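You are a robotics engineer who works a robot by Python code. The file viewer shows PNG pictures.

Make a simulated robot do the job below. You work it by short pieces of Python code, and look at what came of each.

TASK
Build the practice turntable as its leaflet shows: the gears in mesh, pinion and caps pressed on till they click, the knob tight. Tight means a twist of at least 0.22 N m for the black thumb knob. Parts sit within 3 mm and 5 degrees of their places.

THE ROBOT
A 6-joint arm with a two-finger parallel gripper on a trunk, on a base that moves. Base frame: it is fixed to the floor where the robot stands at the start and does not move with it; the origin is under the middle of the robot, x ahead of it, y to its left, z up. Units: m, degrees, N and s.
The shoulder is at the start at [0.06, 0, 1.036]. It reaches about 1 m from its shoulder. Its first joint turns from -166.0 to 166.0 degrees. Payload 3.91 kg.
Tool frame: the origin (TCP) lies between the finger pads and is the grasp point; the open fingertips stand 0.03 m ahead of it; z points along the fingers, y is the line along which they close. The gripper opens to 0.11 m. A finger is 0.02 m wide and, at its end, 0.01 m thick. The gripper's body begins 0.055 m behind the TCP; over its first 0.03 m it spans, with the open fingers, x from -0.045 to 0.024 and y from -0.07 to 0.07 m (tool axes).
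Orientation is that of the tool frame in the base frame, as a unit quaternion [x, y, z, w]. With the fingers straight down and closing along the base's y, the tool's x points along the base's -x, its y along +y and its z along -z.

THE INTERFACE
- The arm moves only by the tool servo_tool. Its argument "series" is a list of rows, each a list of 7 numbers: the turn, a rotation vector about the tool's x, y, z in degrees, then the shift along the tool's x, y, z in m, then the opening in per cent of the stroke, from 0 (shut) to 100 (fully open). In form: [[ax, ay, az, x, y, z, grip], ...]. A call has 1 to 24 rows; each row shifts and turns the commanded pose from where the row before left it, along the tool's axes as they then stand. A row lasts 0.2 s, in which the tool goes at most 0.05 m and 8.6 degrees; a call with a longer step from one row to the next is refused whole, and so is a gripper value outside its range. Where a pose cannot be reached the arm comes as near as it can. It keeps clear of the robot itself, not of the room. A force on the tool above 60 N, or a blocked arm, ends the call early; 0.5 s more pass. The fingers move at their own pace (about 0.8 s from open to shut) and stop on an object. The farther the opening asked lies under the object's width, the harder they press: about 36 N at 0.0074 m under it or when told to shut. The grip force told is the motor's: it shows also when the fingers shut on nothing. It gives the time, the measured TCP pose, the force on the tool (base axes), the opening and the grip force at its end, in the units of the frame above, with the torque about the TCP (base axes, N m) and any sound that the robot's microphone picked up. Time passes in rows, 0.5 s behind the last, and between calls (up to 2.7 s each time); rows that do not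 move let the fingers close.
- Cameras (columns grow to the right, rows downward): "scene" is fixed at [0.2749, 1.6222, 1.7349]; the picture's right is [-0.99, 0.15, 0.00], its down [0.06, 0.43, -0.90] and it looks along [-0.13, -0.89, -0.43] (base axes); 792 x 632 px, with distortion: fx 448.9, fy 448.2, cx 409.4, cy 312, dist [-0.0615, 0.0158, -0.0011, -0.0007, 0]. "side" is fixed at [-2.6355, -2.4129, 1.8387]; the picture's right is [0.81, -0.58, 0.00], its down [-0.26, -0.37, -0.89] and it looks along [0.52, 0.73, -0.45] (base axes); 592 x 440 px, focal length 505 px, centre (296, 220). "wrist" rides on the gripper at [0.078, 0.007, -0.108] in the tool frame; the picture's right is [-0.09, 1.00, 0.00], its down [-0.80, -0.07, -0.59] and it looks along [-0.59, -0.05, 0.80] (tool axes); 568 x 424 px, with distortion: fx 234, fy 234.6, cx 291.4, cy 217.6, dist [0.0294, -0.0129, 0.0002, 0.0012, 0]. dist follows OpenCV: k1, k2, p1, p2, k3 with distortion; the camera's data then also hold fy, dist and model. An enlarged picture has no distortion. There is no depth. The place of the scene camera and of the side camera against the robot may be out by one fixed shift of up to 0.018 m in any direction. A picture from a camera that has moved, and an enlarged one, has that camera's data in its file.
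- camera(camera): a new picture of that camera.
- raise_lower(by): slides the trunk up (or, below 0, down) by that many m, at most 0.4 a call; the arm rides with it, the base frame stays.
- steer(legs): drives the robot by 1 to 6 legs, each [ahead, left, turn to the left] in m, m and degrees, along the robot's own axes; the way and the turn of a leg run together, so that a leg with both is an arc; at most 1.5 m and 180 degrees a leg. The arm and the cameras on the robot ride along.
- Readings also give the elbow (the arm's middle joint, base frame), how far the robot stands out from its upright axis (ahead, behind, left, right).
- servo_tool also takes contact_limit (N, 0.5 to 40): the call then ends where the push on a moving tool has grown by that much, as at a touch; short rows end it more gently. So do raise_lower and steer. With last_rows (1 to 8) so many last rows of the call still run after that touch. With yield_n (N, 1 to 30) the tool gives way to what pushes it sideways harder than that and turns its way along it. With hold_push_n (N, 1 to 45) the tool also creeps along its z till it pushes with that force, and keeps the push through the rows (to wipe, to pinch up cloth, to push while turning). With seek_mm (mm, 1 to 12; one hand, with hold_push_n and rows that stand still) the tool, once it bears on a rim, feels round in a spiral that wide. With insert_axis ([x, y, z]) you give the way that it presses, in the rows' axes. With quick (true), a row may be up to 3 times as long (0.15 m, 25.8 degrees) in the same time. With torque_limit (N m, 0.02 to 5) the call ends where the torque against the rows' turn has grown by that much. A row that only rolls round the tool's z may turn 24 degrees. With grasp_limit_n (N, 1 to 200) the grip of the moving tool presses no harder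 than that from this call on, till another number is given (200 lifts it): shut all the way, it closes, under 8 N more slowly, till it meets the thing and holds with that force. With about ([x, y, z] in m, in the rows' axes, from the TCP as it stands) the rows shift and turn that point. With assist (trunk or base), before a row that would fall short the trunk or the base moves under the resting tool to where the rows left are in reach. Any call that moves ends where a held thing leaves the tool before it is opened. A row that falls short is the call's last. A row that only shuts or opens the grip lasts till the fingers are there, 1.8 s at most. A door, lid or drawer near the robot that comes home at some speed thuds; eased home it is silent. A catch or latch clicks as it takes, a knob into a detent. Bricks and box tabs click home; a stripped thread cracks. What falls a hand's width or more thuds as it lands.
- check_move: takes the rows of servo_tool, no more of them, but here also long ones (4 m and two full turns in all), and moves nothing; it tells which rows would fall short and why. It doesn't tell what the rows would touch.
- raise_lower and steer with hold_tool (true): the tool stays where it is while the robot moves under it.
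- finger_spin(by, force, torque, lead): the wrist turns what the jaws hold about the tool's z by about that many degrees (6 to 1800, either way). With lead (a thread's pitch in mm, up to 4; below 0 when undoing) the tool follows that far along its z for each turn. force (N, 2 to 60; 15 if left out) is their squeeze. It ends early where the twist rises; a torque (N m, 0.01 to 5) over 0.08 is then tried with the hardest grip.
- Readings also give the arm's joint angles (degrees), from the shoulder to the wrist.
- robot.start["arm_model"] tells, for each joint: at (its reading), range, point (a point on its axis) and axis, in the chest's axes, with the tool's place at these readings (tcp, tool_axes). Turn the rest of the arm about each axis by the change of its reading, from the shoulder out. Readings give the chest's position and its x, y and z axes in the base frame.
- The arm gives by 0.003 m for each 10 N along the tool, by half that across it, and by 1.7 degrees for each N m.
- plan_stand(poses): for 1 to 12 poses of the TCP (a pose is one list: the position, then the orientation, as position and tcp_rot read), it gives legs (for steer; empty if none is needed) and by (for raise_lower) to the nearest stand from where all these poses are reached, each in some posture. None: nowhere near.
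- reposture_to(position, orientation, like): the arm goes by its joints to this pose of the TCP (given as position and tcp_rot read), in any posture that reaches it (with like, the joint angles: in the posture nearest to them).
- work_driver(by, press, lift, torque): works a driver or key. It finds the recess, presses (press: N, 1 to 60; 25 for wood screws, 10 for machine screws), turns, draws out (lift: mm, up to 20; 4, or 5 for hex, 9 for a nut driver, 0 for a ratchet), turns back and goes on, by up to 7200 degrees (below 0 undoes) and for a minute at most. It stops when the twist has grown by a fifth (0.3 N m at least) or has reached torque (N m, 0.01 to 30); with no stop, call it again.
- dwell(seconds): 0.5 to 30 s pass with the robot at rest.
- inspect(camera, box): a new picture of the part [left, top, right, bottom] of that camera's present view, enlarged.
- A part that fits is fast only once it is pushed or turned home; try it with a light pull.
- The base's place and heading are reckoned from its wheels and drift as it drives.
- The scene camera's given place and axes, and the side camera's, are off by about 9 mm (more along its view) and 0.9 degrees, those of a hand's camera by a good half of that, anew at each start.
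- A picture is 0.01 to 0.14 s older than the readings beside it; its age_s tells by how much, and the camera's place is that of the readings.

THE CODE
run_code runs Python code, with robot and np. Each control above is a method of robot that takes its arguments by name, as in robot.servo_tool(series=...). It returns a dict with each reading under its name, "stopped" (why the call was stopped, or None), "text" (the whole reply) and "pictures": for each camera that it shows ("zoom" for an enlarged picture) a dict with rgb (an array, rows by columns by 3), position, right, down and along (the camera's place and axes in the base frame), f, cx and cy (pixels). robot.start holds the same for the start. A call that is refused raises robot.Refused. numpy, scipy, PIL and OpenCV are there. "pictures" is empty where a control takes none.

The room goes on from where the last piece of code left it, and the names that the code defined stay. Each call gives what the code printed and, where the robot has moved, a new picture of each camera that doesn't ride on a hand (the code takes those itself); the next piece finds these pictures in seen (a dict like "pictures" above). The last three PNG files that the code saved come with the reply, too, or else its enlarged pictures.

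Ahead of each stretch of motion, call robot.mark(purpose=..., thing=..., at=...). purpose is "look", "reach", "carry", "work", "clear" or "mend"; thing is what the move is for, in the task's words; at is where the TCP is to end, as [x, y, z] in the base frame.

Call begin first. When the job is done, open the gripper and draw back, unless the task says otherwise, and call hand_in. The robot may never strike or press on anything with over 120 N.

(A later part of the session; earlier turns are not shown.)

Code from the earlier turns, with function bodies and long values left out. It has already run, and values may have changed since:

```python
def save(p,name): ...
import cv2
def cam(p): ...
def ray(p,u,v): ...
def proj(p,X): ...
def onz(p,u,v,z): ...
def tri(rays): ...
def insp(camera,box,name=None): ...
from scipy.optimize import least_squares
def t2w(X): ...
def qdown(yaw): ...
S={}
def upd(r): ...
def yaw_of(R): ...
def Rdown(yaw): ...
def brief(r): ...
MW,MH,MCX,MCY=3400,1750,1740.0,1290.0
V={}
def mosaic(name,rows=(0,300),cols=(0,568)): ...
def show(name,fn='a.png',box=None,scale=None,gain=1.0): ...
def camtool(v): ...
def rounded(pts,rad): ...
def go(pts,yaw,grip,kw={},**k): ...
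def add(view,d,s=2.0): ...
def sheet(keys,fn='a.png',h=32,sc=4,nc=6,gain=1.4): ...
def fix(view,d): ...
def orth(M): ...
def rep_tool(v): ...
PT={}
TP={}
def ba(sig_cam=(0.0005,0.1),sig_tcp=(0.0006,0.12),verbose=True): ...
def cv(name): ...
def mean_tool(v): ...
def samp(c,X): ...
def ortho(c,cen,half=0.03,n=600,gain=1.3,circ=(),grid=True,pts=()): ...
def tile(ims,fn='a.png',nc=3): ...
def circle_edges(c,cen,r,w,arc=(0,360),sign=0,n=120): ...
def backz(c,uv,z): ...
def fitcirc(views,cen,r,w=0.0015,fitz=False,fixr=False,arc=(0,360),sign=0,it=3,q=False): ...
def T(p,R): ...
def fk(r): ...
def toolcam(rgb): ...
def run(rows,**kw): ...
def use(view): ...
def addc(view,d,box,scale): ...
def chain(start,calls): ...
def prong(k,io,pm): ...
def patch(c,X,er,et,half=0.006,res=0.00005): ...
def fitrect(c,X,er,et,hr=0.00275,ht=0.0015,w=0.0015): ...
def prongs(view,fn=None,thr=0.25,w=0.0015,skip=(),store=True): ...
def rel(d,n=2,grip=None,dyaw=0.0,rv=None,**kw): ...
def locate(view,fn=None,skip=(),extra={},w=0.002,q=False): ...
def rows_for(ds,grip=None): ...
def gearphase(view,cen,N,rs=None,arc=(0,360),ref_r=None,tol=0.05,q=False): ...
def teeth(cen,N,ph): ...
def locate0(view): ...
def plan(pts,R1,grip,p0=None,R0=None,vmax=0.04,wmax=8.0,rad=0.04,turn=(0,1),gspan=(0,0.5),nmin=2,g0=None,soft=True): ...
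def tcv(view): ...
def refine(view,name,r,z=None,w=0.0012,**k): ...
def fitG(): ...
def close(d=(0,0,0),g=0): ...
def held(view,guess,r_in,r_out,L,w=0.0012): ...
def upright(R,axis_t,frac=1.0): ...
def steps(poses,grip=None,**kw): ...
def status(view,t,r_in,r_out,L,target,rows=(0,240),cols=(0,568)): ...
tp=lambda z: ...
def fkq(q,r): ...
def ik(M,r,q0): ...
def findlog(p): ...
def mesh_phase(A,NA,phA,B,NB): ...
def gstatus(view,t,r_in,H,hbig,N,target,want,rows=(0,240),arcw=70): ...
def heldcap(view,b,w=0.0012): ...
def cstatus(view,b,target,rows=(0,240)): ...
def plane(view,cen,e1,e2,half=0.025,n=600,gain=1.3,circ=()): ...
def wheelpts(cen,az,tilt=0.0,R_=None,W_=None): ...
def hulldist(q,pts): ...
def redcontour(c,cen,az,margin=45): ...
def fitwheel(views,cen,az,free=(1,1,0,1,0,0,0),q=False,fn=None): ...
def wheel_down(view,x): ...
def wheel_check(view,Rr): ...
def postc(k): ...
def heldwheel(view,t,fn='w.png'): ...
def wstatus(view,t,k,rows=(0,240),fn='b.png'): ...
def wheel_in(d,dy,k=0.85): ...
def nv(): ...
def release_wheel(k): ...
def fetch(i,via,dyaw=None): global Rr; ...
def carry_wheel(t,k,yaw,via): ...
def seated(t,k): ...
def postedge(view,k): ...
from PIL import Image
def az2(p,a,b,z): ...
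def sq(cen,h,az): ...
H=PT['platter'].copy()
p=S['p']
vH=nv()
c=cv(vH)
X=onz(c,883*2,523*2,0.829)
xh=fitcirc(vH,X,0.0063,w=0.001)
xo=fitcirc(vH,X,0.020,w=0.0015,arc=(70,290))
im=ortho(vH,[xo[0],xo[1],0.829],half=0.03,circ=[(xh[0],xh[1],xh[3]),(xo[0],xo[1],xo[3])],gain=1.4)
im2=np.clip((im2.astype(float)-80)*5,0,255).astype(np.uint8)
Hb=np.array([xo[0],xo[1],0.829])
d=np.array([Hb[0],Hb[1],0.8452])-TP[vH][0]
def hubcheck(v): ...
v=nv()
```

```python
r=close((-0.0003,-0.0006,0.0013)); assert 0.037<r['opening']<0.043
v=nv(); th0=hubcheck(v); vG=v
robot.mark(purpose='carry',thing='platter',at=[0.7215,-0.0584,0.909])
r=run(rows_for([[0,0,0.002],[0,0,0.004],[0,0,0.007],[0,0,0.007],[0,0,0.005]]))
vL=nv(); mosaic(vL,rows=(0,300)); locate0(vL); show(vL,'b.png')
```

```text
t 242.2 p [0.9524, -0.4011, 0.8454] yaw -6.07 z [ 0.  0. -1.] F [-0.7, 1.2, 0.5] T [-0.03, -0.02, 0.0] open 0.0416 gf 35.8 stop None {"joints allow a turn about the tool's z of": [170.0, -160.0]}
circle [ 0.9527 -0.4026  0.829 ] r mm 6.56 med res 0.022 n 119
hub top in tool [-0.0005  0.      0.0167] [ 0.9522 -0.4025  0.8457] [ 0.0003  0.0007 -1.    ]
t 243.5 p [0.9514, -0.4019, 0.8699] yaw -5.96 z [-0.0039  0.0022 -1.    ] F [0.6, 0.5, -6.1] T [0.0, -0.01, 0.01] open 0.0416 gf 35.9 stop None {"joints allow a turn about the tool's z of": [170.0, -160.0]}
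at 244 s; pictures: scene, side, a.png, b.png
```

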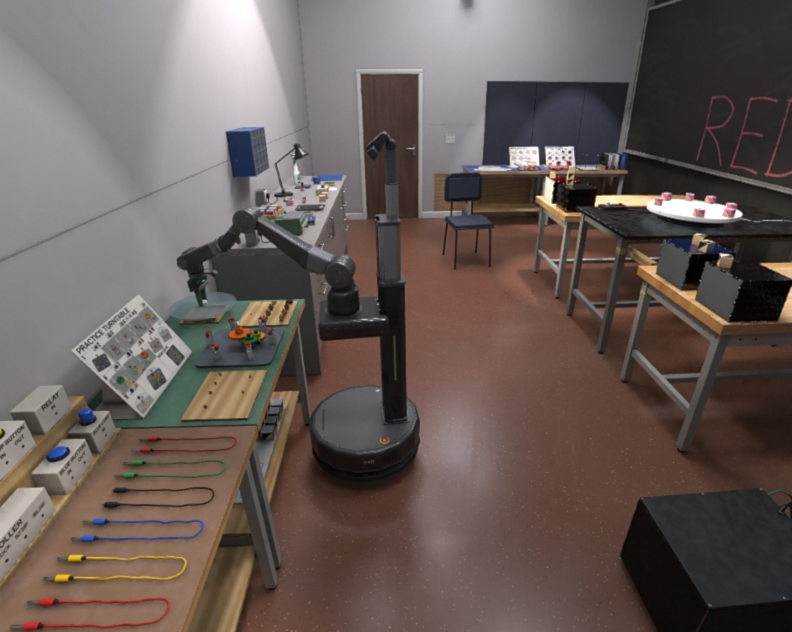

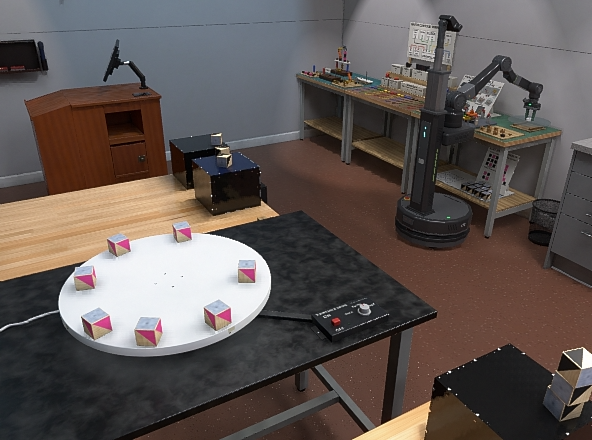

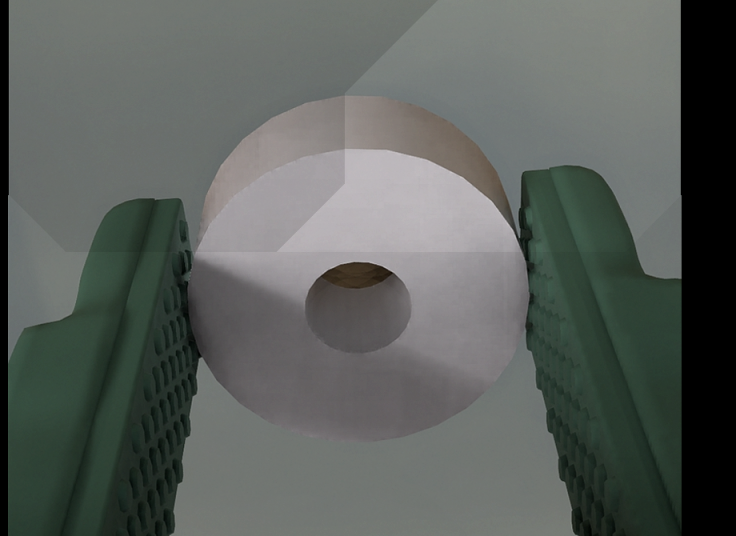

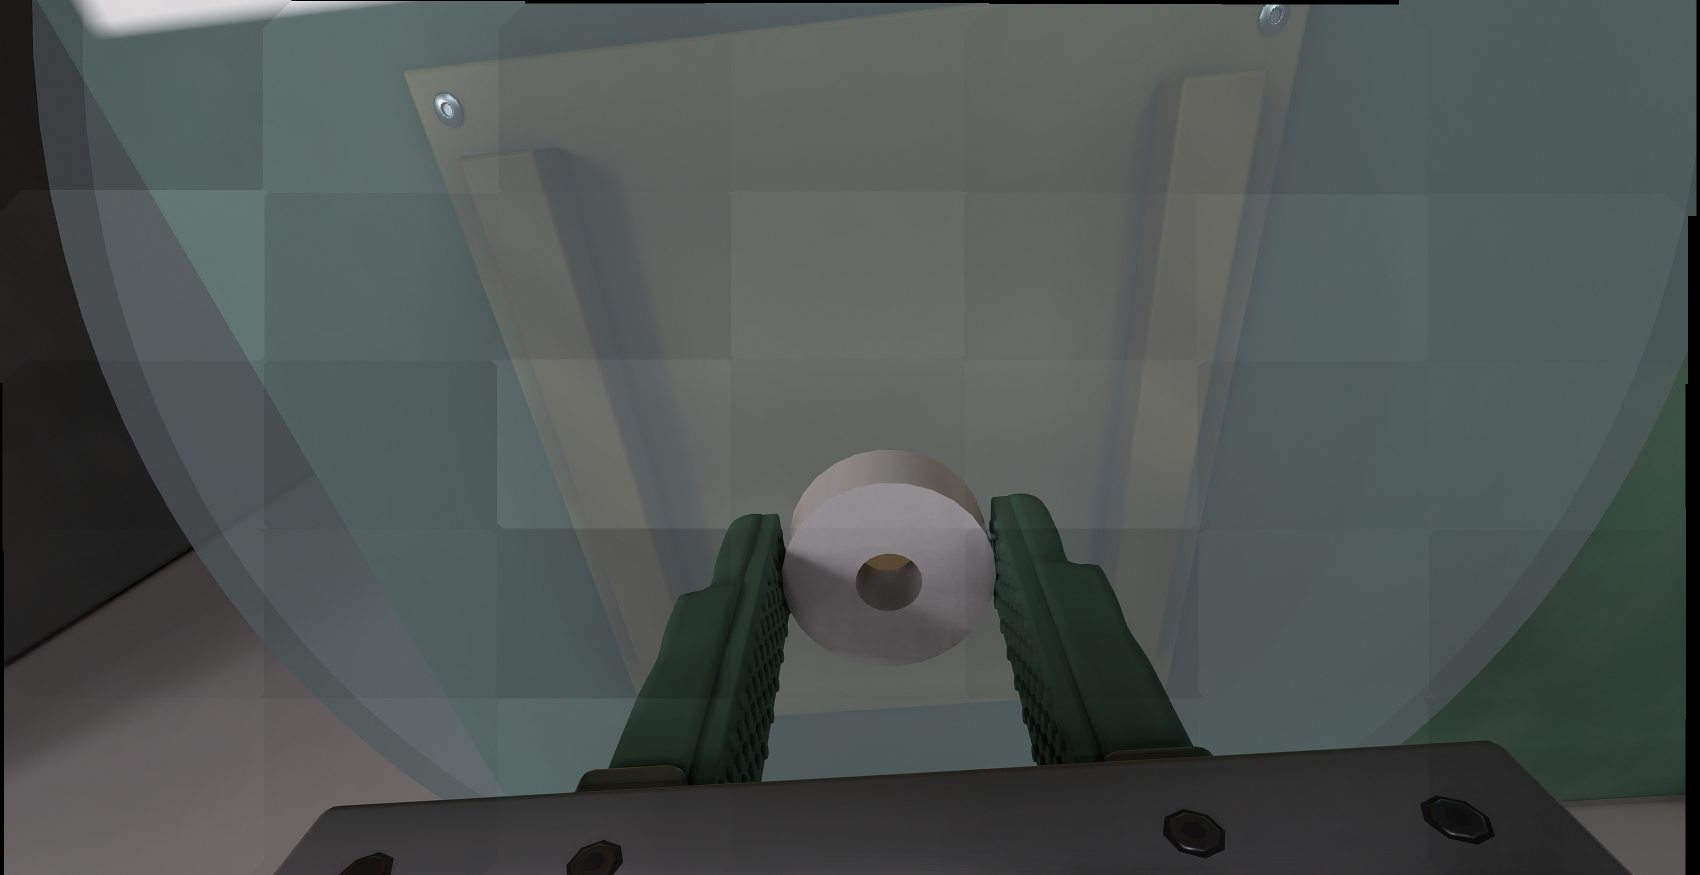

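```python
def platfit(view,th,tilt=(0,0),rim=True):
    c=tcv(view)
    xh=fitcirc([c],th,0.00655,w=0.0015,q=True); xo=fitcirc([c],[xh[0],xh[1],th[2]],0.0209,w=0.001,arc=(-65,65),q=True)
    xo2=fitcirc([c],[xh[0],xh[1],th[2]],0.0209,w=0.001,arc=(115,245),q=True)
    print('hole',np.round(xh*1000,2),'rim near',np.round(xo*1000,2),'far',np.round(xo2*1000,2))
    if not rim: return xh[:3]
    E=[]
    for arc in ((60,115),(245,300)):
        E.append(circle_edges(c,np.array([xh[0],xh[1],th[2]+0.016]),0.149,0.004,arc))
    E=np.concatenate(E); rays=[ray(c,*e) for e in E]; o=rays[0][0]; D=np.array([r_[1] for r_ in rays])
    def res(x):
        n=np.array([x[0]/1000,x[1]/1000,1]); n/=np.linalg.norm(n); cen=xh[:3]+0.016*n
        X=o+D*(((cen-o)@n)/(D@n))[:,None]; return (np.linalg.norm(X-cen,axis=1)-x[2]/1000)*1000
    s=least_squares(res,[0,0,149],loss='cauchy',f_scale=0.2); print('disc axis in tool (mrad)',np.round(s.x,2),'res',np.median(np.abs(s.fun)),len(E))
    n=np.array([s.x[0]/1000,s.x[1]/1000,1]); return xh[:3],n/np.linalg.norm(n)
print(platfit(vG,th0,rim=False))
th,nt=platfit(vL,th0); print(TP[vL][1]@nt)
Image.fromarray(V[vL]['rgb'][800:1400:2,1400:2200:2]).save('a.png')
```

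```text
hole [-0.52  0.01 16.72  6.56] rim near [-0.48  0.01 16.72 20.94] far [-0.53 -0.02 16.72 20.92]
[-0.0005  0.      0.0167]
hole [-0.51  0.   16.72  6.56] rim near [-0.47  0.02 16.72 20.93] far [-0.54 -0.02 16.72 20.92]
disc axis in tool (mrad) [  0.78  -1.31 150.05] res 0.028383742682866475 204
[-0.0041  0.0015 -1.    ]
at 244 s; pictures: a.png
```

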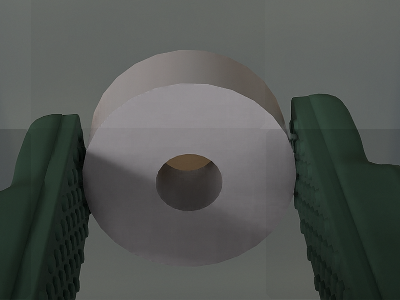

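```python
p=S['p']; Ct=np.array([0.7214,-0.0584]); R1=Rdown(-1.1); off=R1@np.array([th[0],th[1],0]); tg=Ct-off[:2]
r=go([[p[0],p[1],0.905],[0.86,-0.30,0.974],[tg[0],tg[1],0.974],[tg[0],tg[1],0.959]],-1.1,0,rad=0.04,turn=(0.1,0.85),vmax=0.028)
vP=nv(); mosaic(vP,rows=(0,300)); locate(vP,'b.png'); show(vP,'a.png',gain=1.3); th2,nt=platfit(vP,th); P,R=TP[vP]; print('axis',R@nt,'hole',P+R@th2)
```

```text
t 248.6 p [0.7211, -0.0581, 0.9586] yaw -0.92 z [ 0.006 -0.    -1.   ] F [0.3, 0.2, -6.6] T [0.03, -0.01, 0.0] open 0.0416 gf 35.7 stop None {"joints allow a turn about the tool's z of": [140.0, -200.0]}
 rows 20 miss mm [ 0.2  0.3 -0.4]
v114 n 9 corr [ 0.29  0.15 -0.29 -0.02  0.02  0.03] res px med 0.27 max 1.44 P [ 0.7212 -0.0586  0.9586] yaw -0.83 z [ 0.005  -0.0011 -1.    ]
hole [-0.52  0.   16.72  6.57] rim near [-0.48  0.01 16.72 20.93] far [-0.55 -0.02 16.72 20.92]
disc axis in tool (mrad) [  0.75  -1.36 150.05] res 0.029500672186225096 180
axis [ 0.0043 -0.0024 -1.    ] hole [ 0.7218 -0.0586  0.9419]
at 249 s; pictures: scene, side, b.png, a.png
```

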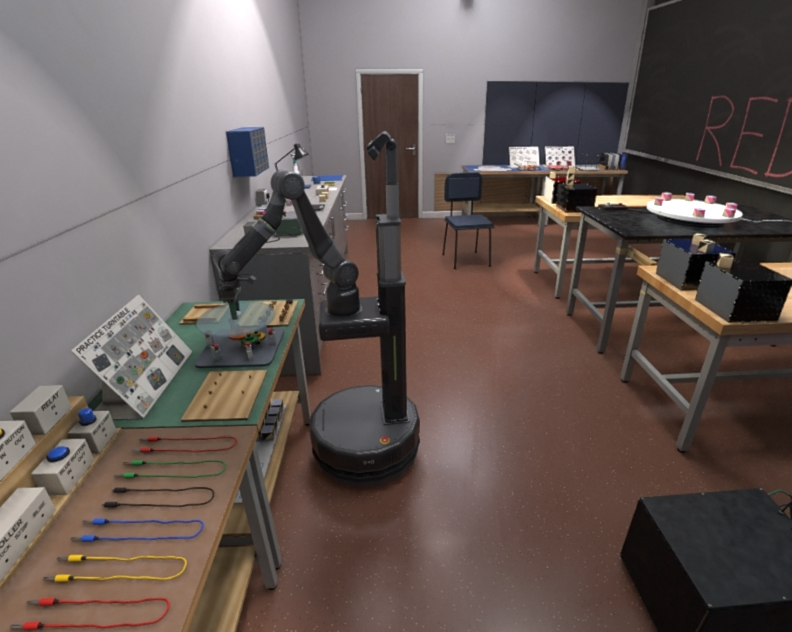

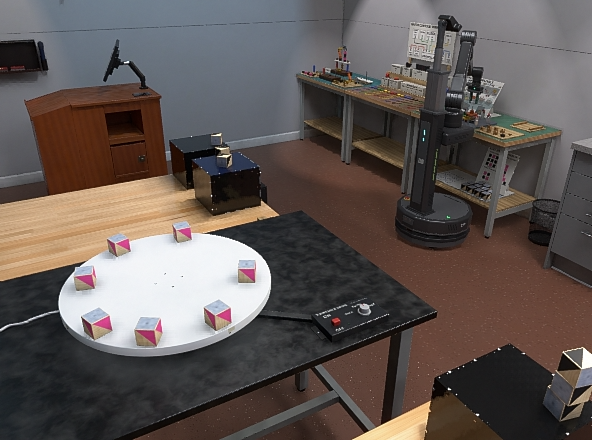

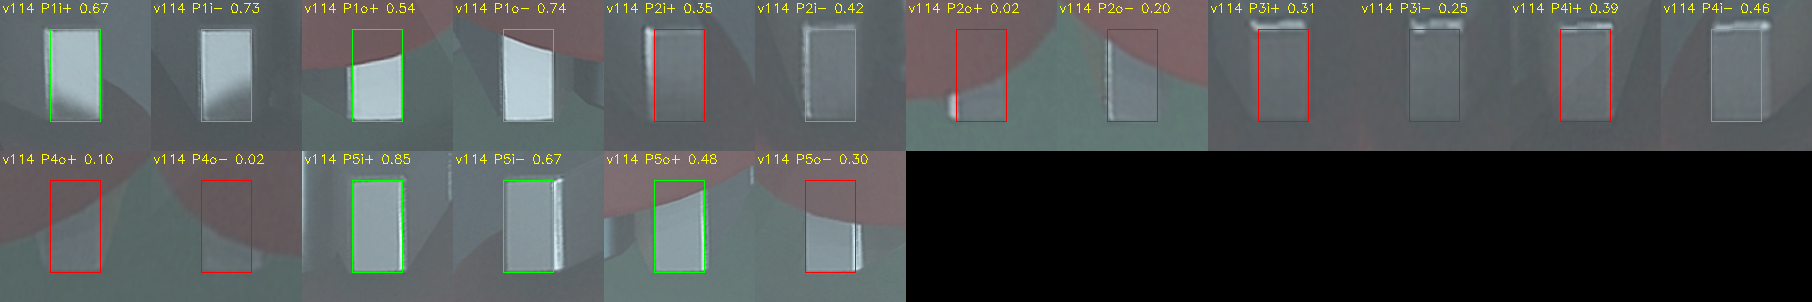

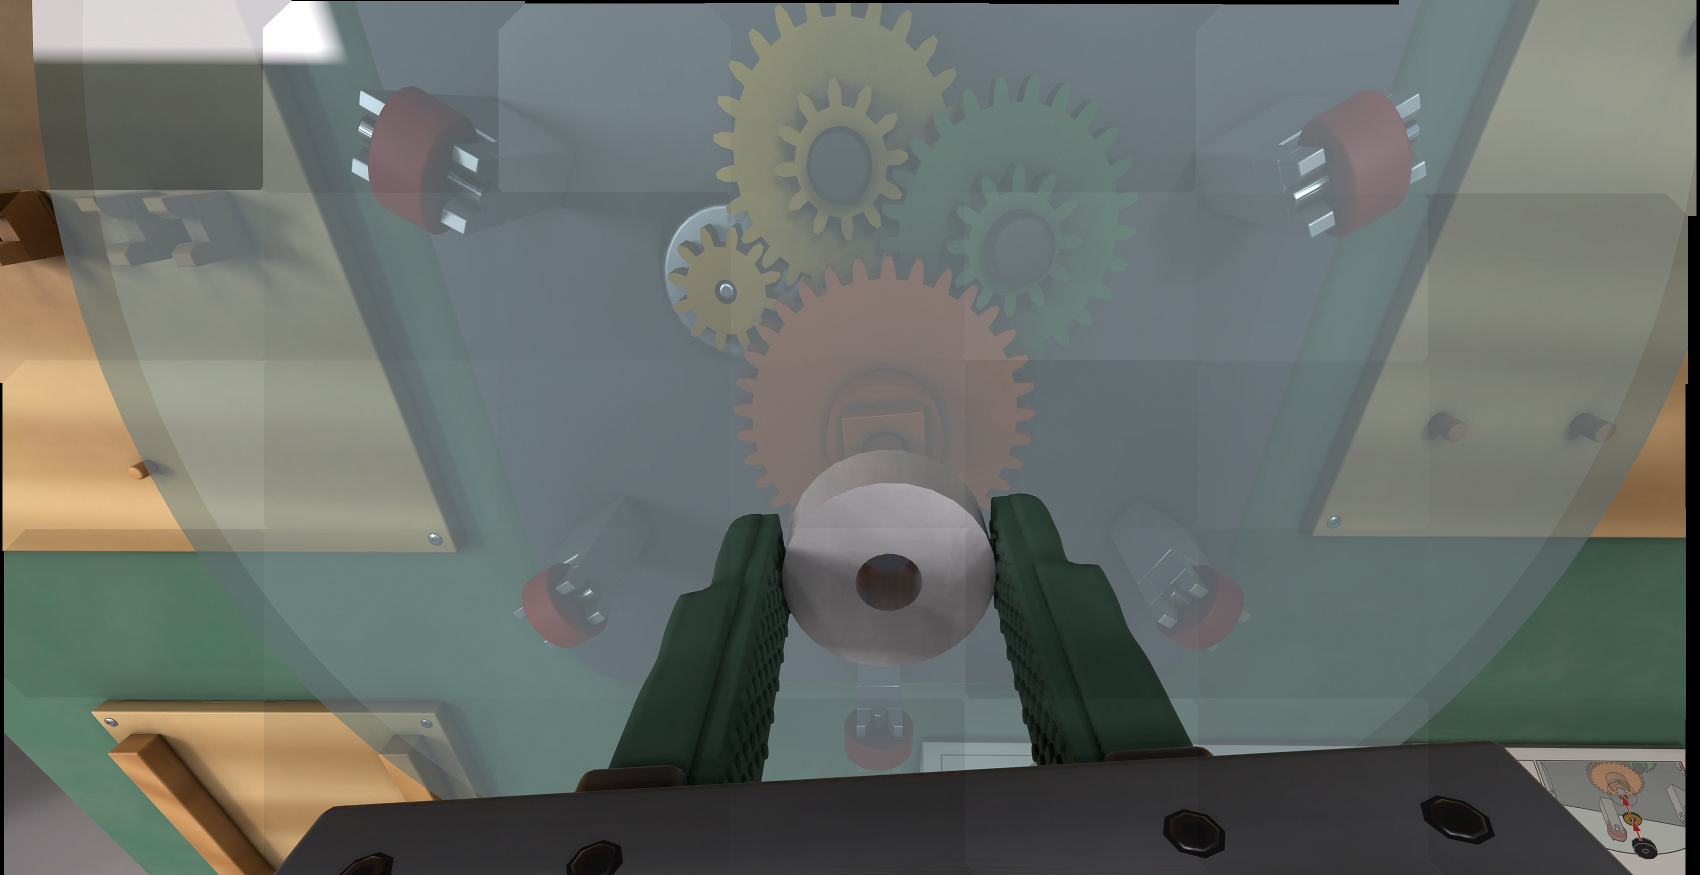

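```python
h=P[2]-0.9085; print(h)
ds=[[0,0,-0.003]]+[[0,0,-0.0045]]*8; left=h-0.039; ds+=[[0,0,-left/4]]*4
r=run(rows_for(ds),contact_limit=4)
v=nv(); mosaic(v,rows=(125,245),cols=(225,365)); locate0(v); show(v,'a.png',box=(1330,780,2250,1450),scale=0.9,gain=1.3); th2=platfit(v,th,rim=False); P,R=TP[v]; print(P+R@th2)
p1=insp('scene',(190,295,290,375),'c.png')
```

```text
0.05010235391938189
t 251.5 p [0.7198, -0.0576, 0.909] yaw -0.80 z [ 0.002  0.002 -1.   ] F [-0.6, -0.6, -5.4] T [0.05, 0.16, 0.0] open 0.0416 gf 36.0 stop None {"joints allow a turn about the tool's z of": [140.0, -200.0]}
hole [-0.53 -0.   16.72  6.56] rim near [-0.52  0.   16.72 20.96] far [-0.52 -0.02 16.72 20.94]
[ 0.7204 -0.0579  0.8926]
at 252 s; pictures: scene, side, a.png, c.png
```

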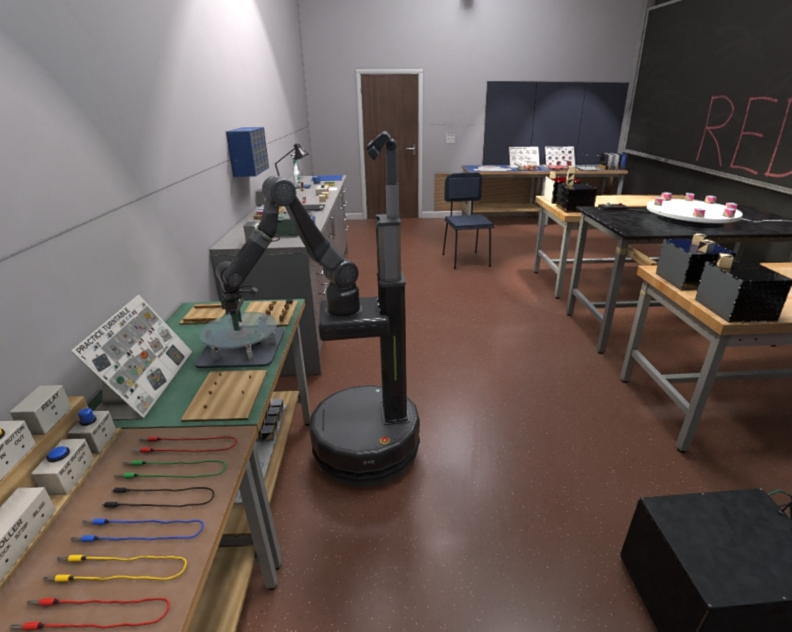

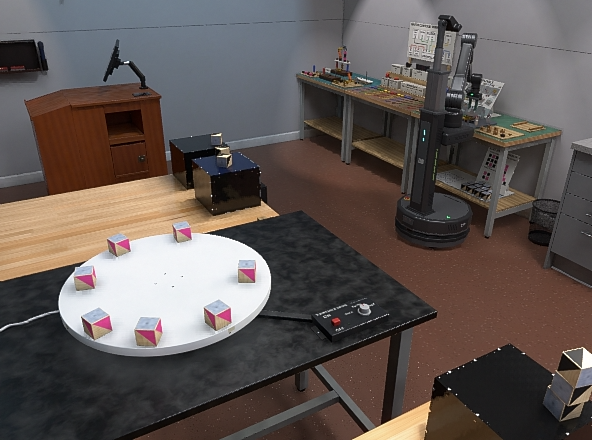

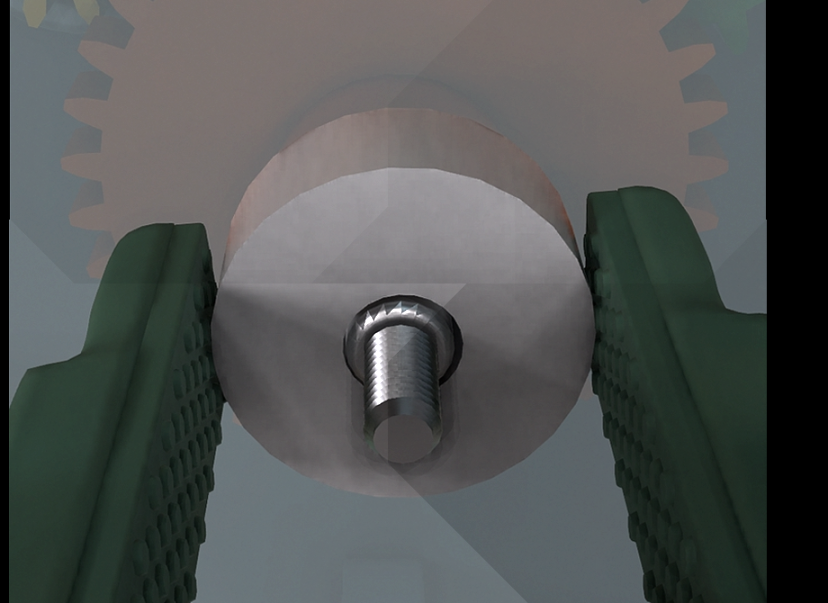

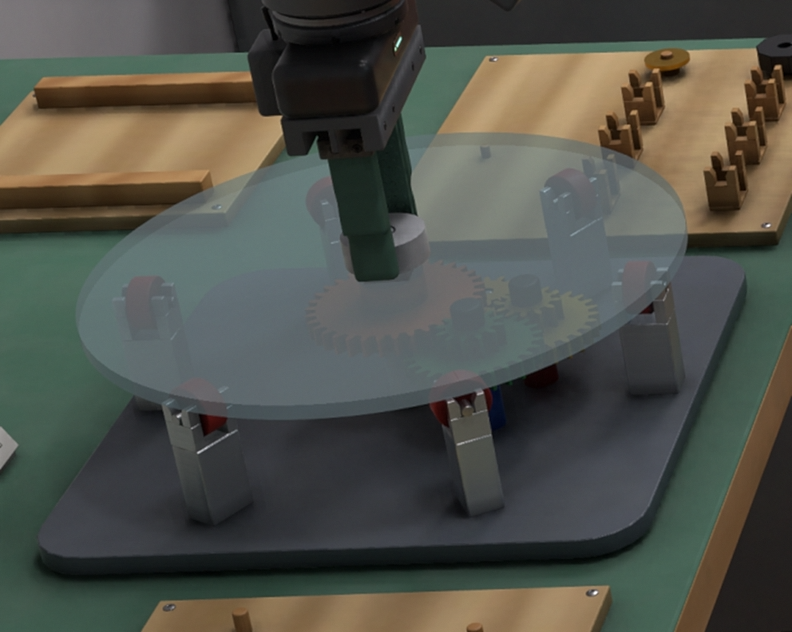

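```python
r=run(rows_for([[0.0003,0,-0.001],[0,0,-0.0007]]),contact_limit=6)
robot.mark(purpose='clear',thing='platter',at=[0.7214,-0.0584,0.95])
r=run([[0,0,0,0,0,0,50]])
vQ=nv(); mosaic(vQ,rows=(0,300)); locate(vQ); show(vQ,'a.png',gain=1.3); P,R=TP[vQ]
x=fitcirc(vQ,[0.7214,-0.0584,0.8922],0.0209,w=0.0015,arc=(100,260),fixr=True)
x=fitcirc(vQ,[0.7214,-0.0584,0.8922],0.0209,w=0.0015,fitz=True,fixr=True)
xp=fitcirc(vQ,[0.7214,-0.0584,0.9091],0.0032,w=0.0008)
```

```text
t 252.9 p [0.72, -0.058, 0.909] yaw -0.80 z [ 0.002  0.002 -1.   ] F [0.2, -0.2, -6.8] T [0.03, -0.02, 0.04] open 0.0416 gf 35.9 stop stopped in row 2: the force on the tool changed by as much as was asked; the commanded pose now lies on the row's line, as far along as the tool got {"joints allow a turn about the tool's z of": [140.0, -200.0], 'stopped in row 2': "the force on the tool changed by as much as was asked; the commanded pose now lies on the row's line, as far along as the tool got"}
t 253.6 p [0.7195, -0.0581, 0.9094] yaw -0.80 z [ 0.008  -0.0001 -1.    ] F [-0.1, 0.1, -0.2] T [0.01, 0.0, 0.04] open 0.0546 gf 0.1 stop None {'mean force': [0.22, 0.12, -2.07], "joints allow a turn about the tool's z of": [140.0, -200.0]}
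v116 n 5 corr [ 1.03 -0.02  0.1   0.   -0.01 -0.07] res px med 0.41 max 0.76 P [ 0.7208 -0.0586  0.9096] yaw -0.84 z [ 0.0082 -0.0001 -1.    ]
circle [ 0.7215 -0.0585  0.8922] r mm 20.90 med res 0.042 n 116
circle [ 0.7214 -0.0585  0.8926] r mm 20.90 med res 0.042 n 112
circle [ 0.7219 -0.0584  0.9091] r mm 2.96 med res 0.007 n 112
at 254 s; pictures: scene, side, a.png
```

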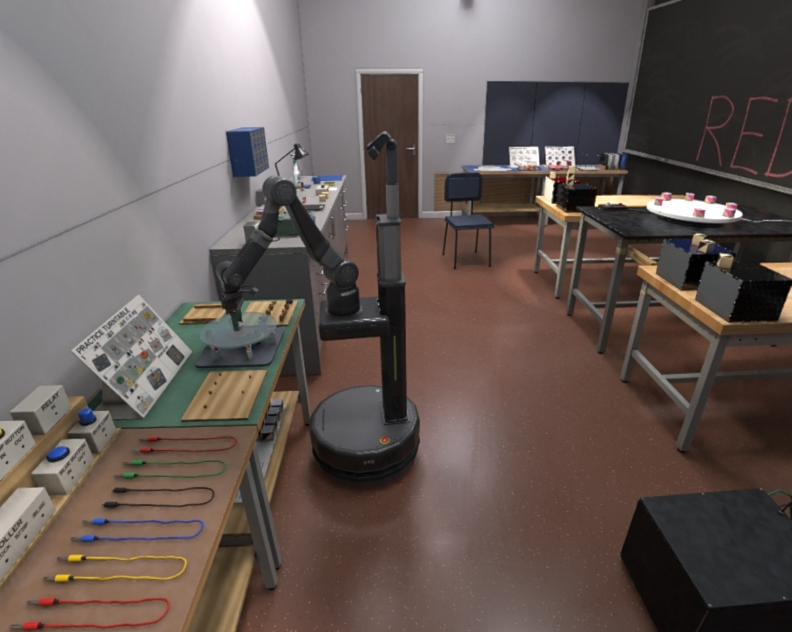

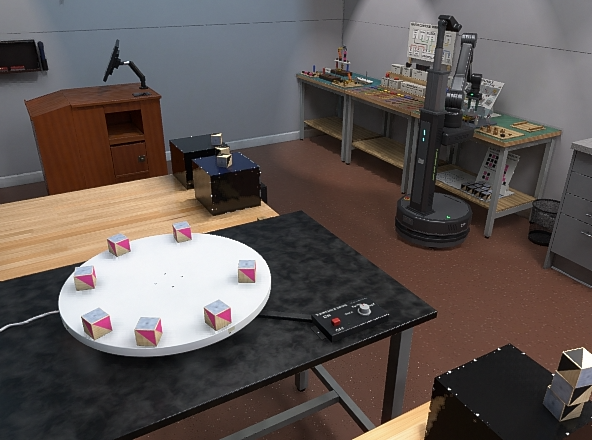

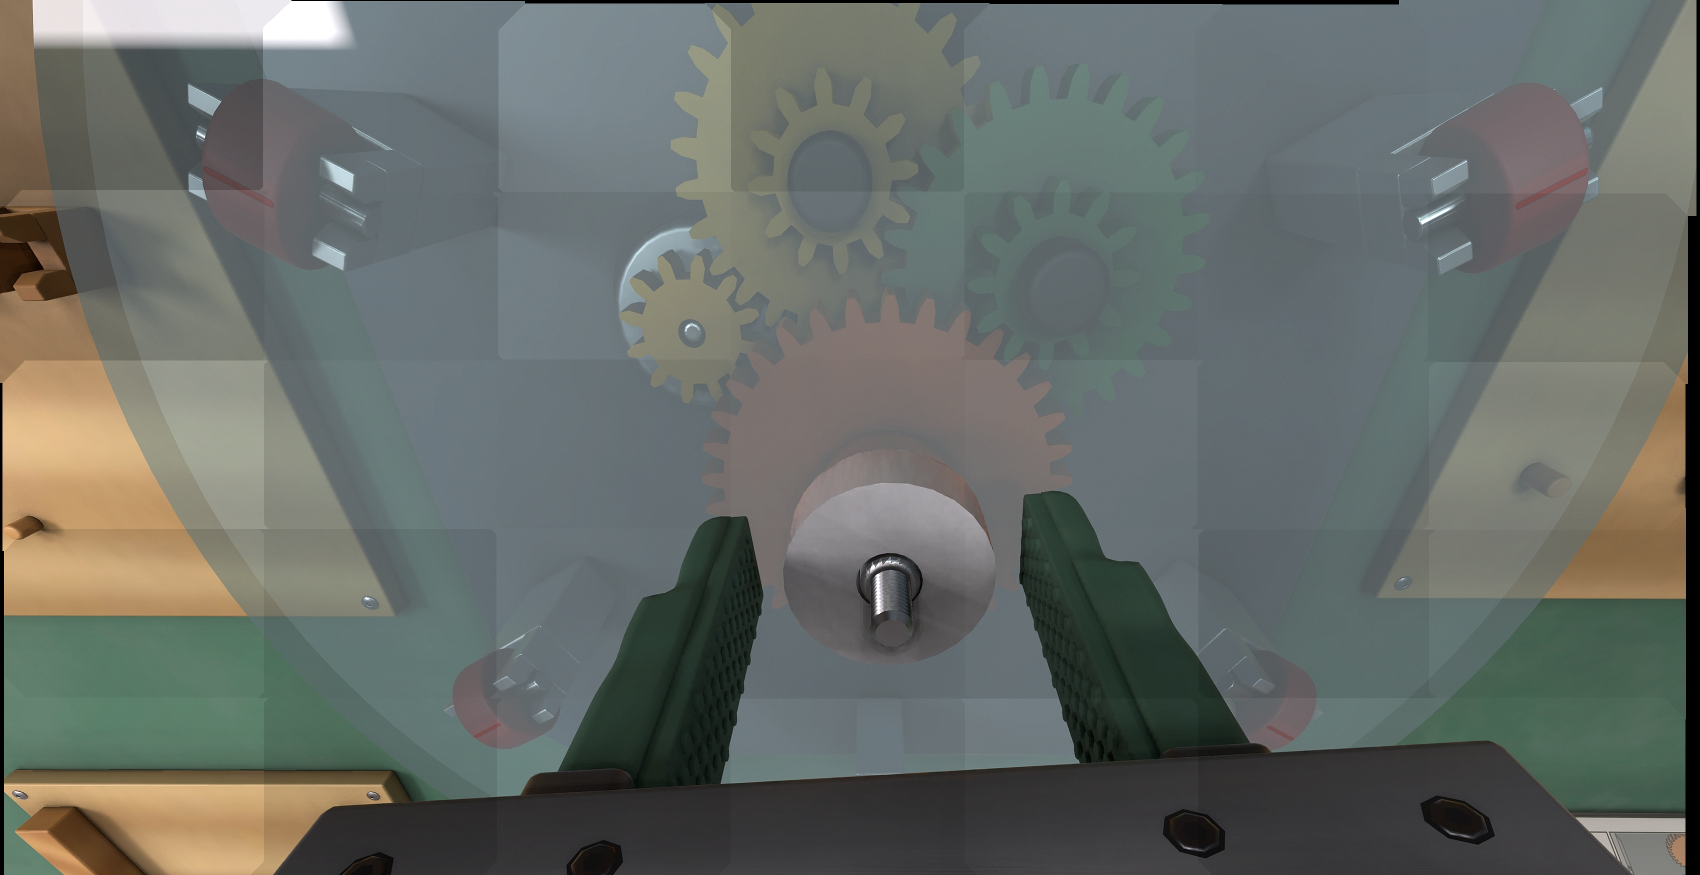

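```python
Xk,e=tri([ray(cv('v55'),532*2,349*2),ray(cv('v104'),605*2,548*2)]); print('knob hole',Xk,e)
Wg=np.array([0.645,-0.465,0.80])
vis=[]
for n in V:
    c=cv(n); 
    if (Wg-c['position'])@c['along']<0.02: continue
    q=proj(c,Wg)
    if 50<q[0]<MW-50 and 50<q[1]<1500 and c['rgb'][int(q[1]),int(q[0])].sum()>0: vis.append((n,q.round(),np.linalg.norm(Wg-c['position']).round(3)))
print(vis)
ims=[]
for n,q,_ in vis:
    u,v_=q.astype(int); im=V[n]['rgb'][max(0,v_-150):v_+150,max(0,u-150):u+150].copy(); cv2.putText(im,n,(5,20),0,0.7,(255,255,0),2); ims.append(im)
tile(ims,'a.png',nc=6)
p4=insp('side',(497,128,515,141),'c.png')
```

```text
knob hole [ 0.5605 -0.455   0.8056] [0.000381433454682122, 0.00038143345468215264]
[('v48', array([1418.,   94.]), np.float64(0.154)), ('v55', array([1278., 1282.]), np.float64(0.222))]
at 254 s; pictures: a.png, c.png
```

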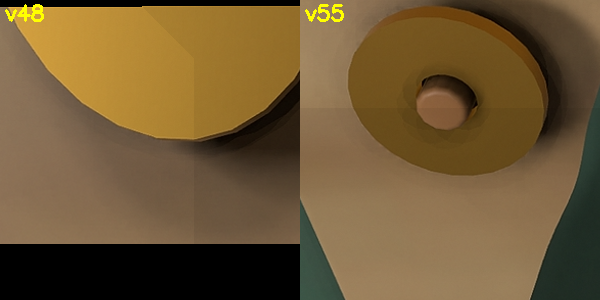

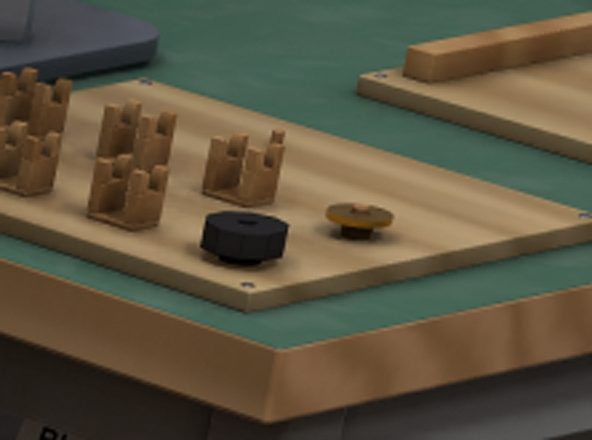

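```python
for z in (0.797,0.80,0.803):
    X=onz(cv('v55'),637*2,613*2,z)
    a=fitcirc('v55',X,0.0142,w=0.002,arc=(-70,70),q=True)
    b=fitcirc('v48',a[:3],a[3],w=0.003,arc=(-40,40),fixr=True,q=True)
    c_=fitcirc('v104',a[:3],a[3],w=0.003,arc=(250,320),fixr=True,q=True)
    print(z,np.round(a,4),np.round(b,4),np.round(c_,4))
tile([ortho(v,[a[0]+0.0005,a[1],0.80],half=0.025,n=450,gain=1.5) for v in ('v55','v48','v104')]+[ortho(v,[0.56,-0.454,0.81],half=0.03,n=450,gain=3) for v in ('v55','v104','v106')],'a.png',nc=3)
ps_=p4
for nm,uv in (('washer top',(360,213)),('knob top',(245,221)),('screw',(247,286))): print(nm,[onz(ps_,*uv,z).round(4) for z in (0.7908,0.80,0.81)])
print('mm/px',np.linalg.norm(np.array(ps_['position'])-[0.6,-0.46,0.8])/ps_['f']*1000)
```

```text
0.797 [ 0.6378 -0.4636  0.797   0.0144] [ 0.637  -0.469   0.797   0.0144] [ 0.6394 -0.4648  0.797   0.0144]
0.8 [ 0.636  -0.462   0.8     0.0141] [ 0.6343 -0.4608  0.8     0.0141] [ 0.6365 -0.4631  0.8     0.0141]
0.803 [ 0.6342 -0.4605  0.803   0.0139] [ 0.6348 -0.4604  0.803   0.0139] [ 0.6337 -0.4615  0.803   0.0139]
washer top [array([ 0.5027, -0.5382,  0.7908]), array([ 0.4751, -0.5546,  0.8   ]), array([ 0.4452, -0.5725,  0.81  ])]
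knob top [array([ 0.4527, -0.5164,  0.7908]), array([ 0.4256, -0.533 ,  0.8   ]), array([ 0.3961, -0.5511,  0.81  ])]
screw [array([ 0.3751, -0.5706,  0.7908]), array([ 0.3487, -0.5868,  0.8   ]), array([ 0.3199, -0.6044,  0.81  ])]
mm/px 0.4850540409245682
at 254 s; pictures: a.png
```

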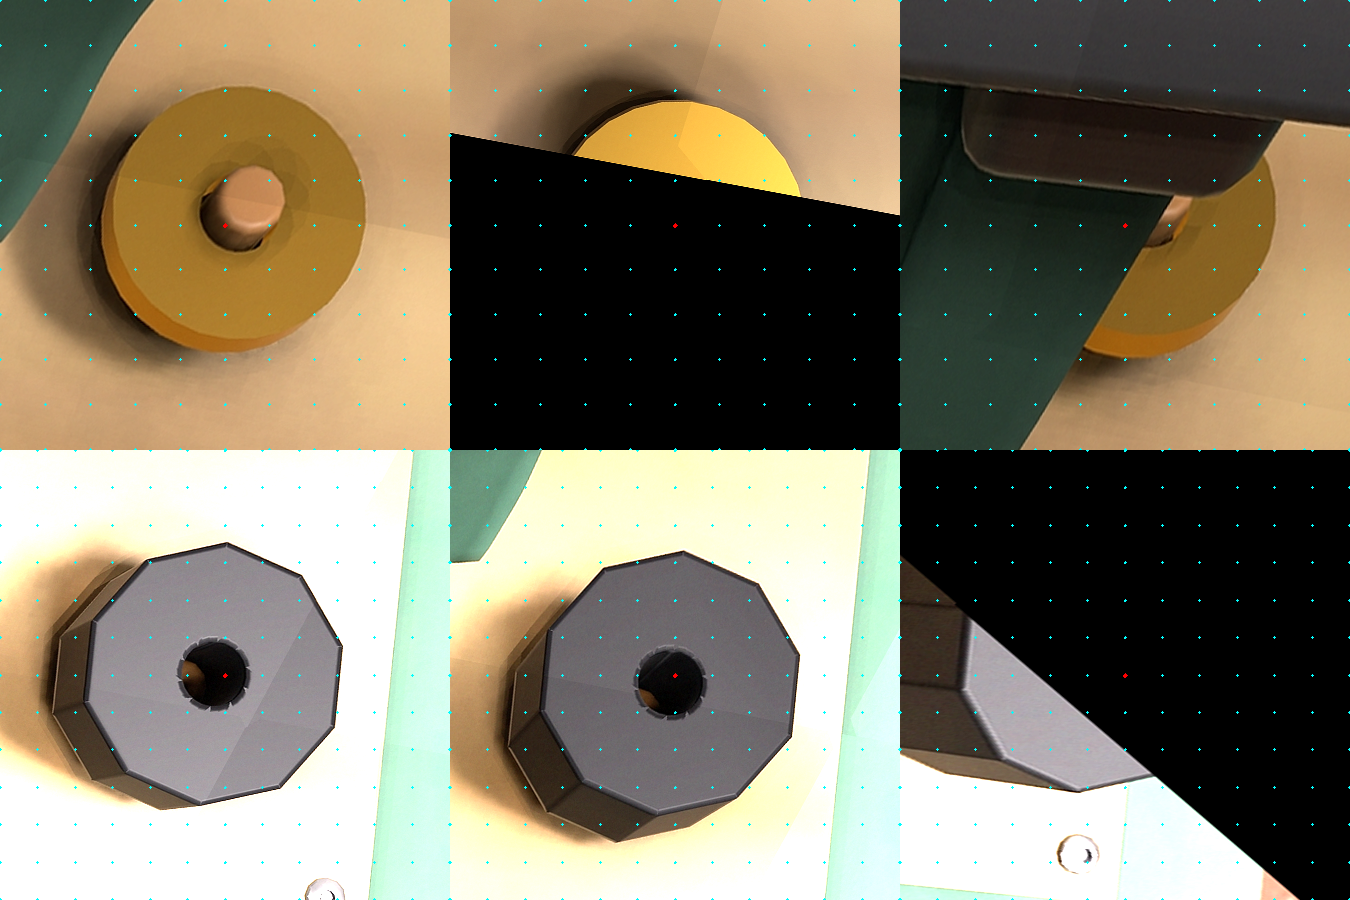

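```python
W=np.array([0.6346,-0.4608,0.8025]); p=S['p']
robot.mark(purpose='reach',thing='washer',at=[W[0],W[1],0.828])
r=go([[p[0],p[1],0.965],[0.67,-0.30,0.945],[W[0],W[1],0.90],[W[0],W[1],0.848]],-5.9,37,rad=0.022,turn=(0.12,0.85),gspan=(0.3,0.9))
vW=nv(); mosaic(vW,rows=(0,300)); locate0(vW); show(vW,'a.png',gain=1.2); print(vW)
```

```text
t 258.1 p [0.6341, -0.4594, 0.8454] yaw -6.19 z [-0.0021 -0.0019 -1.    ] F [0.0, -0.3, 0.4] T [-0.01, 0.02, -0.02] open 0.0407 gf 0.1 stop None {"joints allow a turn about the tool's z of": [190.0, -150.0]}
 rows 17 miss mm [-0.5  1.4 -2.6]
v117
at 258 s; pictures: scene, side, a.png
```

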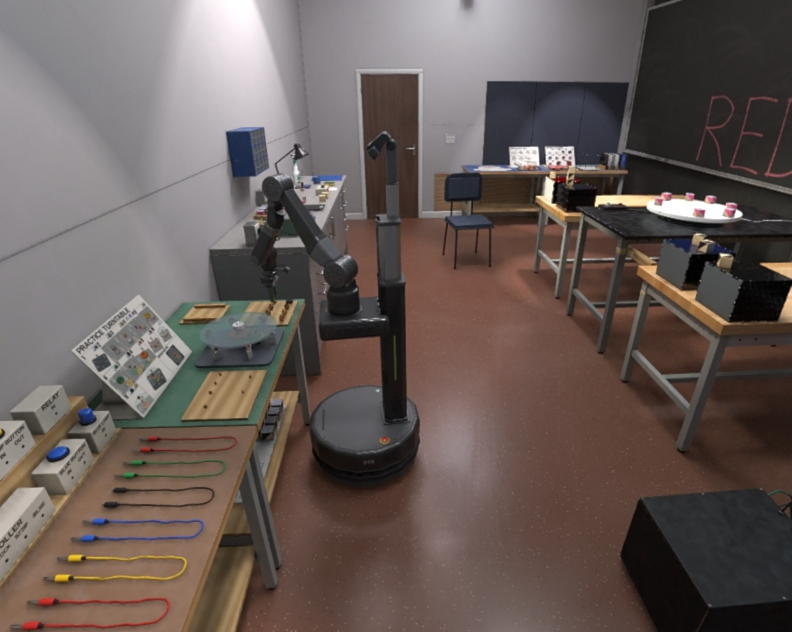

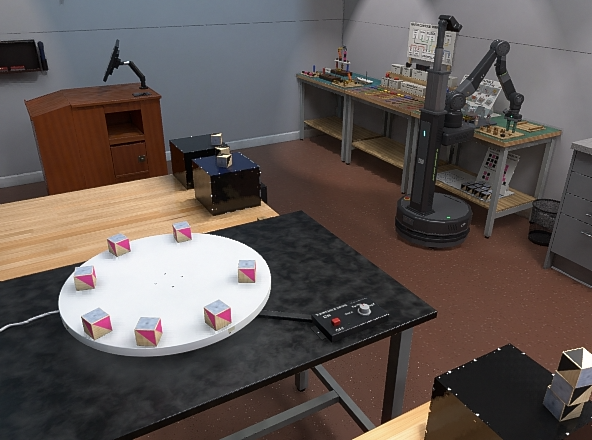

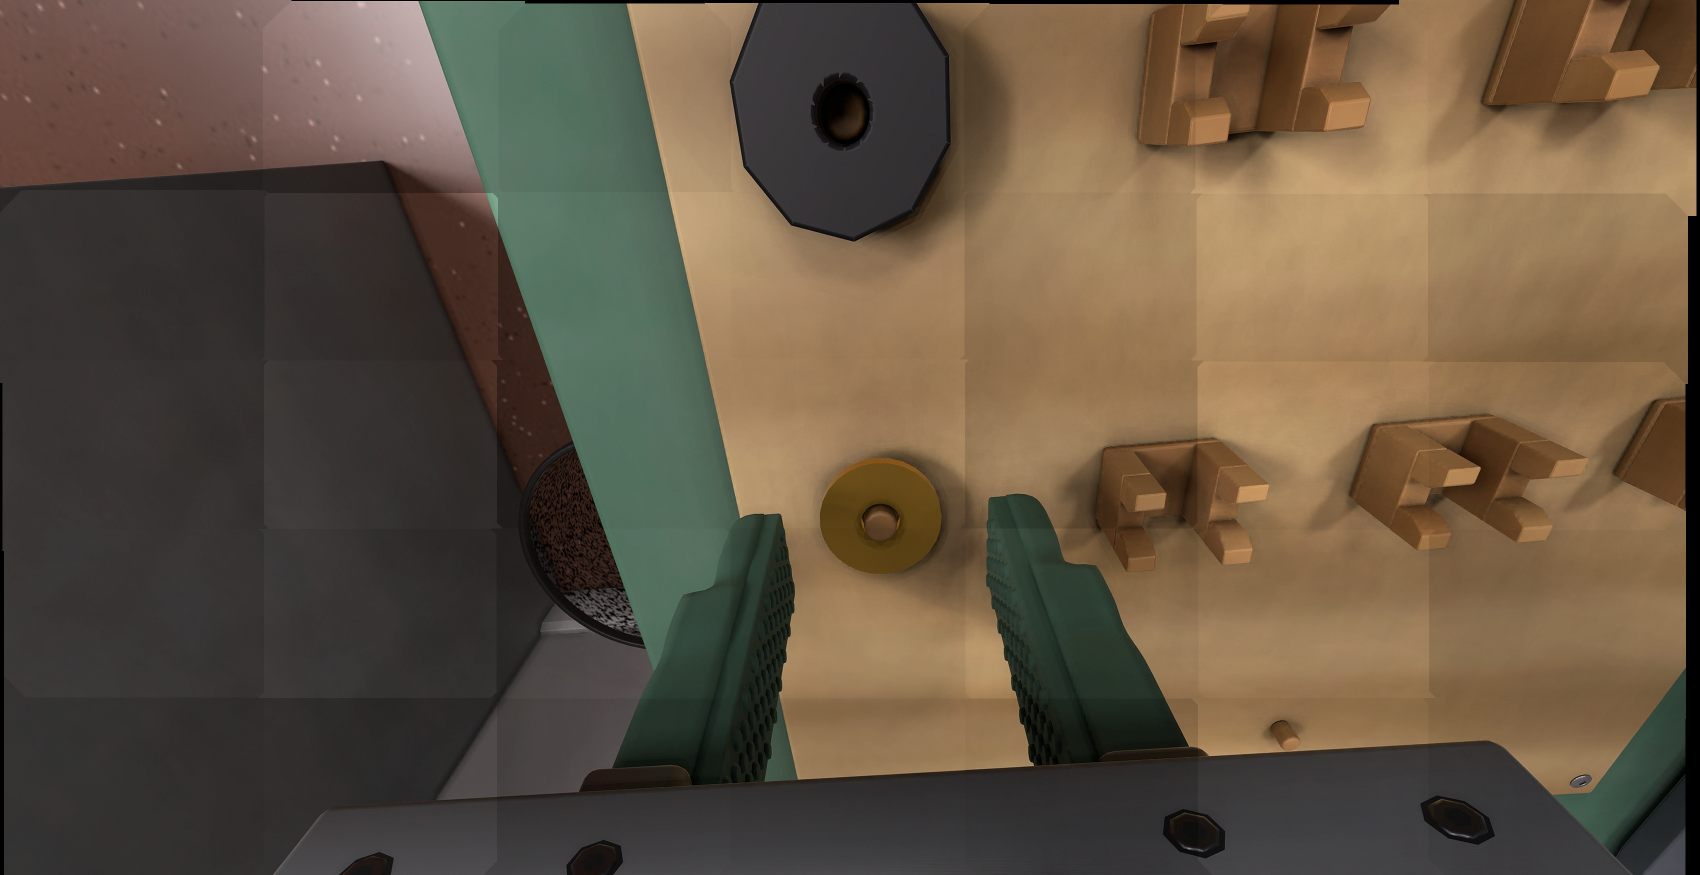

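```python
c=cv(vW)
for z in (0.801,0.802,0.803):
    X=onz(c,880*2,518*2,z); a=fitcirc(vW,X,0.014,w=0.001,arc=(-100,100)); b=fitcirc('v55',a[:3],a[3],w=0.0015,arc=(-70,70))
xw=fitcirc(vW,onz(c,880*2,518*2,0.802),0.014,w=0.001,arc=(-100,100),fitz=True,fixr=True)
print(onz(c,1580*2,781*2,0.7908),PT['sB2'],TP[vW][0])
Xk,e=tri([ray(cv('v55'),532*2,349*2),ray(cv('v104'),605*2,548*2),ray(c,841.5*2,111*2)]); print('knob hole',Xk,e)
hw=fitcirc(vW,xw[:3],0.0043,w=0.0005,arc=(70,290))
tile([ortho(vW,xw[:3],half=0.02,n=600,gain=1.6,circ=[(xw[0],xw[1],xw[3])]),ortho(vW,Xk,half=0.022,n=600,gain=3)],'a.png')
```

```text
circle [ 0.6345 -0.4613  0.801 ] r mm 13.95 med res 0.039 n 120
circle [ 0.6354 -0.4615  0.801 ] r mm 14.04 med res 0.040 n 119
circle [ 0.634  -0.4612  0.802 ] r mm 13.85 med res 0.038 n 120
circle [ 0.6348 -0.461   0.802 ] r mm 13.95 med res 0.038 n 119
circle [ 0.6335 -0.4611  0.803 ] r mm 13.76 med res 0.038 n 120
circle [ 0.6342 -0.4605  0.803 ] r mm 13.86 med res 0.037 n 120
circle [ 0.6348 -0.4614  0.8004] r mm 14.00 med res 0.039 n 120
[ 0.7732 -0.2574  0.7908] [ 0.7747 -0.2564  0.7908] [ 0.6336 -0.4598  0.8459]
knob hole [ 0.5597 -0.4537  0.808 ] [0.000562595173525257, 0.0004802638080317347, 0.00020720992795039876]
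circle [ 0.6347 -0.4613  0.8004] r mm 4.39 med res 0.001 n 115
at 258 s; pictures: a.png
```

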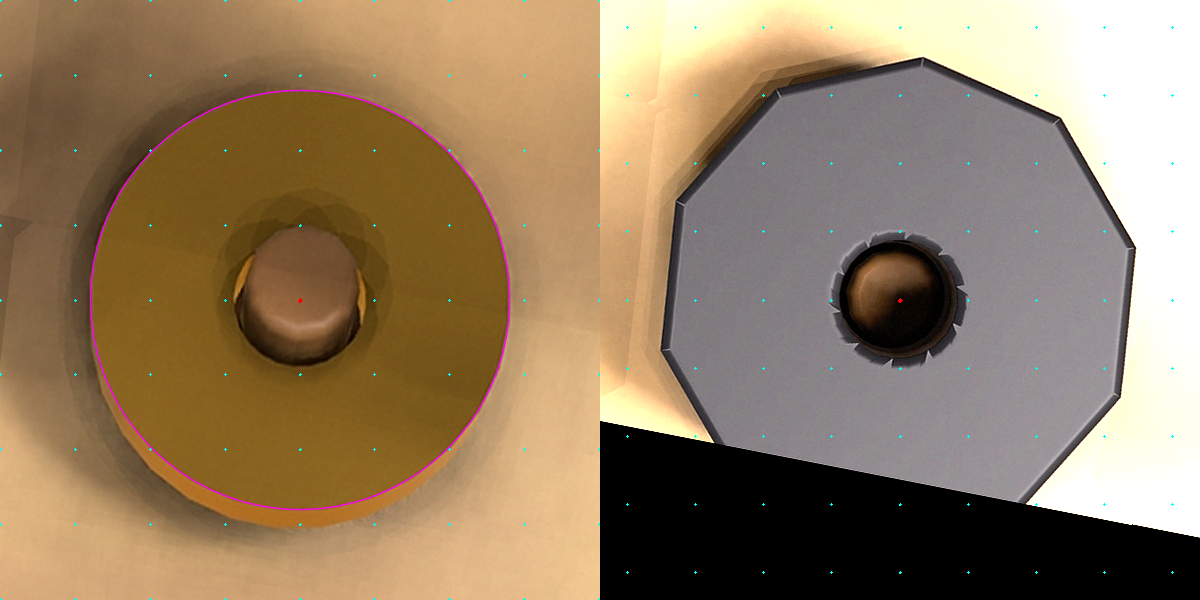

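```python
W=xw[:3].copy(); d=np.array([W[0],W[1],0.826])-TP[vW][0]; print(d)
r=run(rows_for([[d[0]*0.8,d[1]*0.8,d[2]*0.35],[0,0,d[2]*0.35],[0,0,d[2]*0.22],[0,0,d[2]*0.08]]),contact_limit=5)
def washfit(v,g=None,arc=(-100,100)):
    P,R=TP[v]; c=tcv(v); g=R.T@(W-P) if g is None else g
    a=fitcirc([c],g,0.014,w=0.002,arc=(80,280),fixr=True,q=True); a=fitcirc([c],a[:3],0.014,w=0.0008,arc=(80,280),fixr=True,fitz=True,q=True)
    print('washer top in tool',np.round(a*1000,2),'base',P+R@a[:3]); return a[:3]
v=nv(); mosaic(v,rows=(125,245),cols=(225,365)); locate0(v); tw=washfit(v); show(v,'a.png',box=(1330,780,2250,1450),scale=0.9,gain=1.3)
```

```text
[ 0.0012 -0.0016 -0.0199]
t 259.5 p [0.6341, -0.4617, 0.8276] yaw -6.19 z [-0.004   0.0002 -1.    ] F [0.2, -1.2, 0.5] T [0.01, -0.02, -0.01] open 0.0407 gf 0.1 stop None {"joints allow a turn about the tool's z of": [190.0, -150.0]}
washer top in tool [-0.45  1.05 26.61 14.  ] base [ 0.6354 -0.4613  0.8012]
at 260 s; pictures: scene, side, a.png
```

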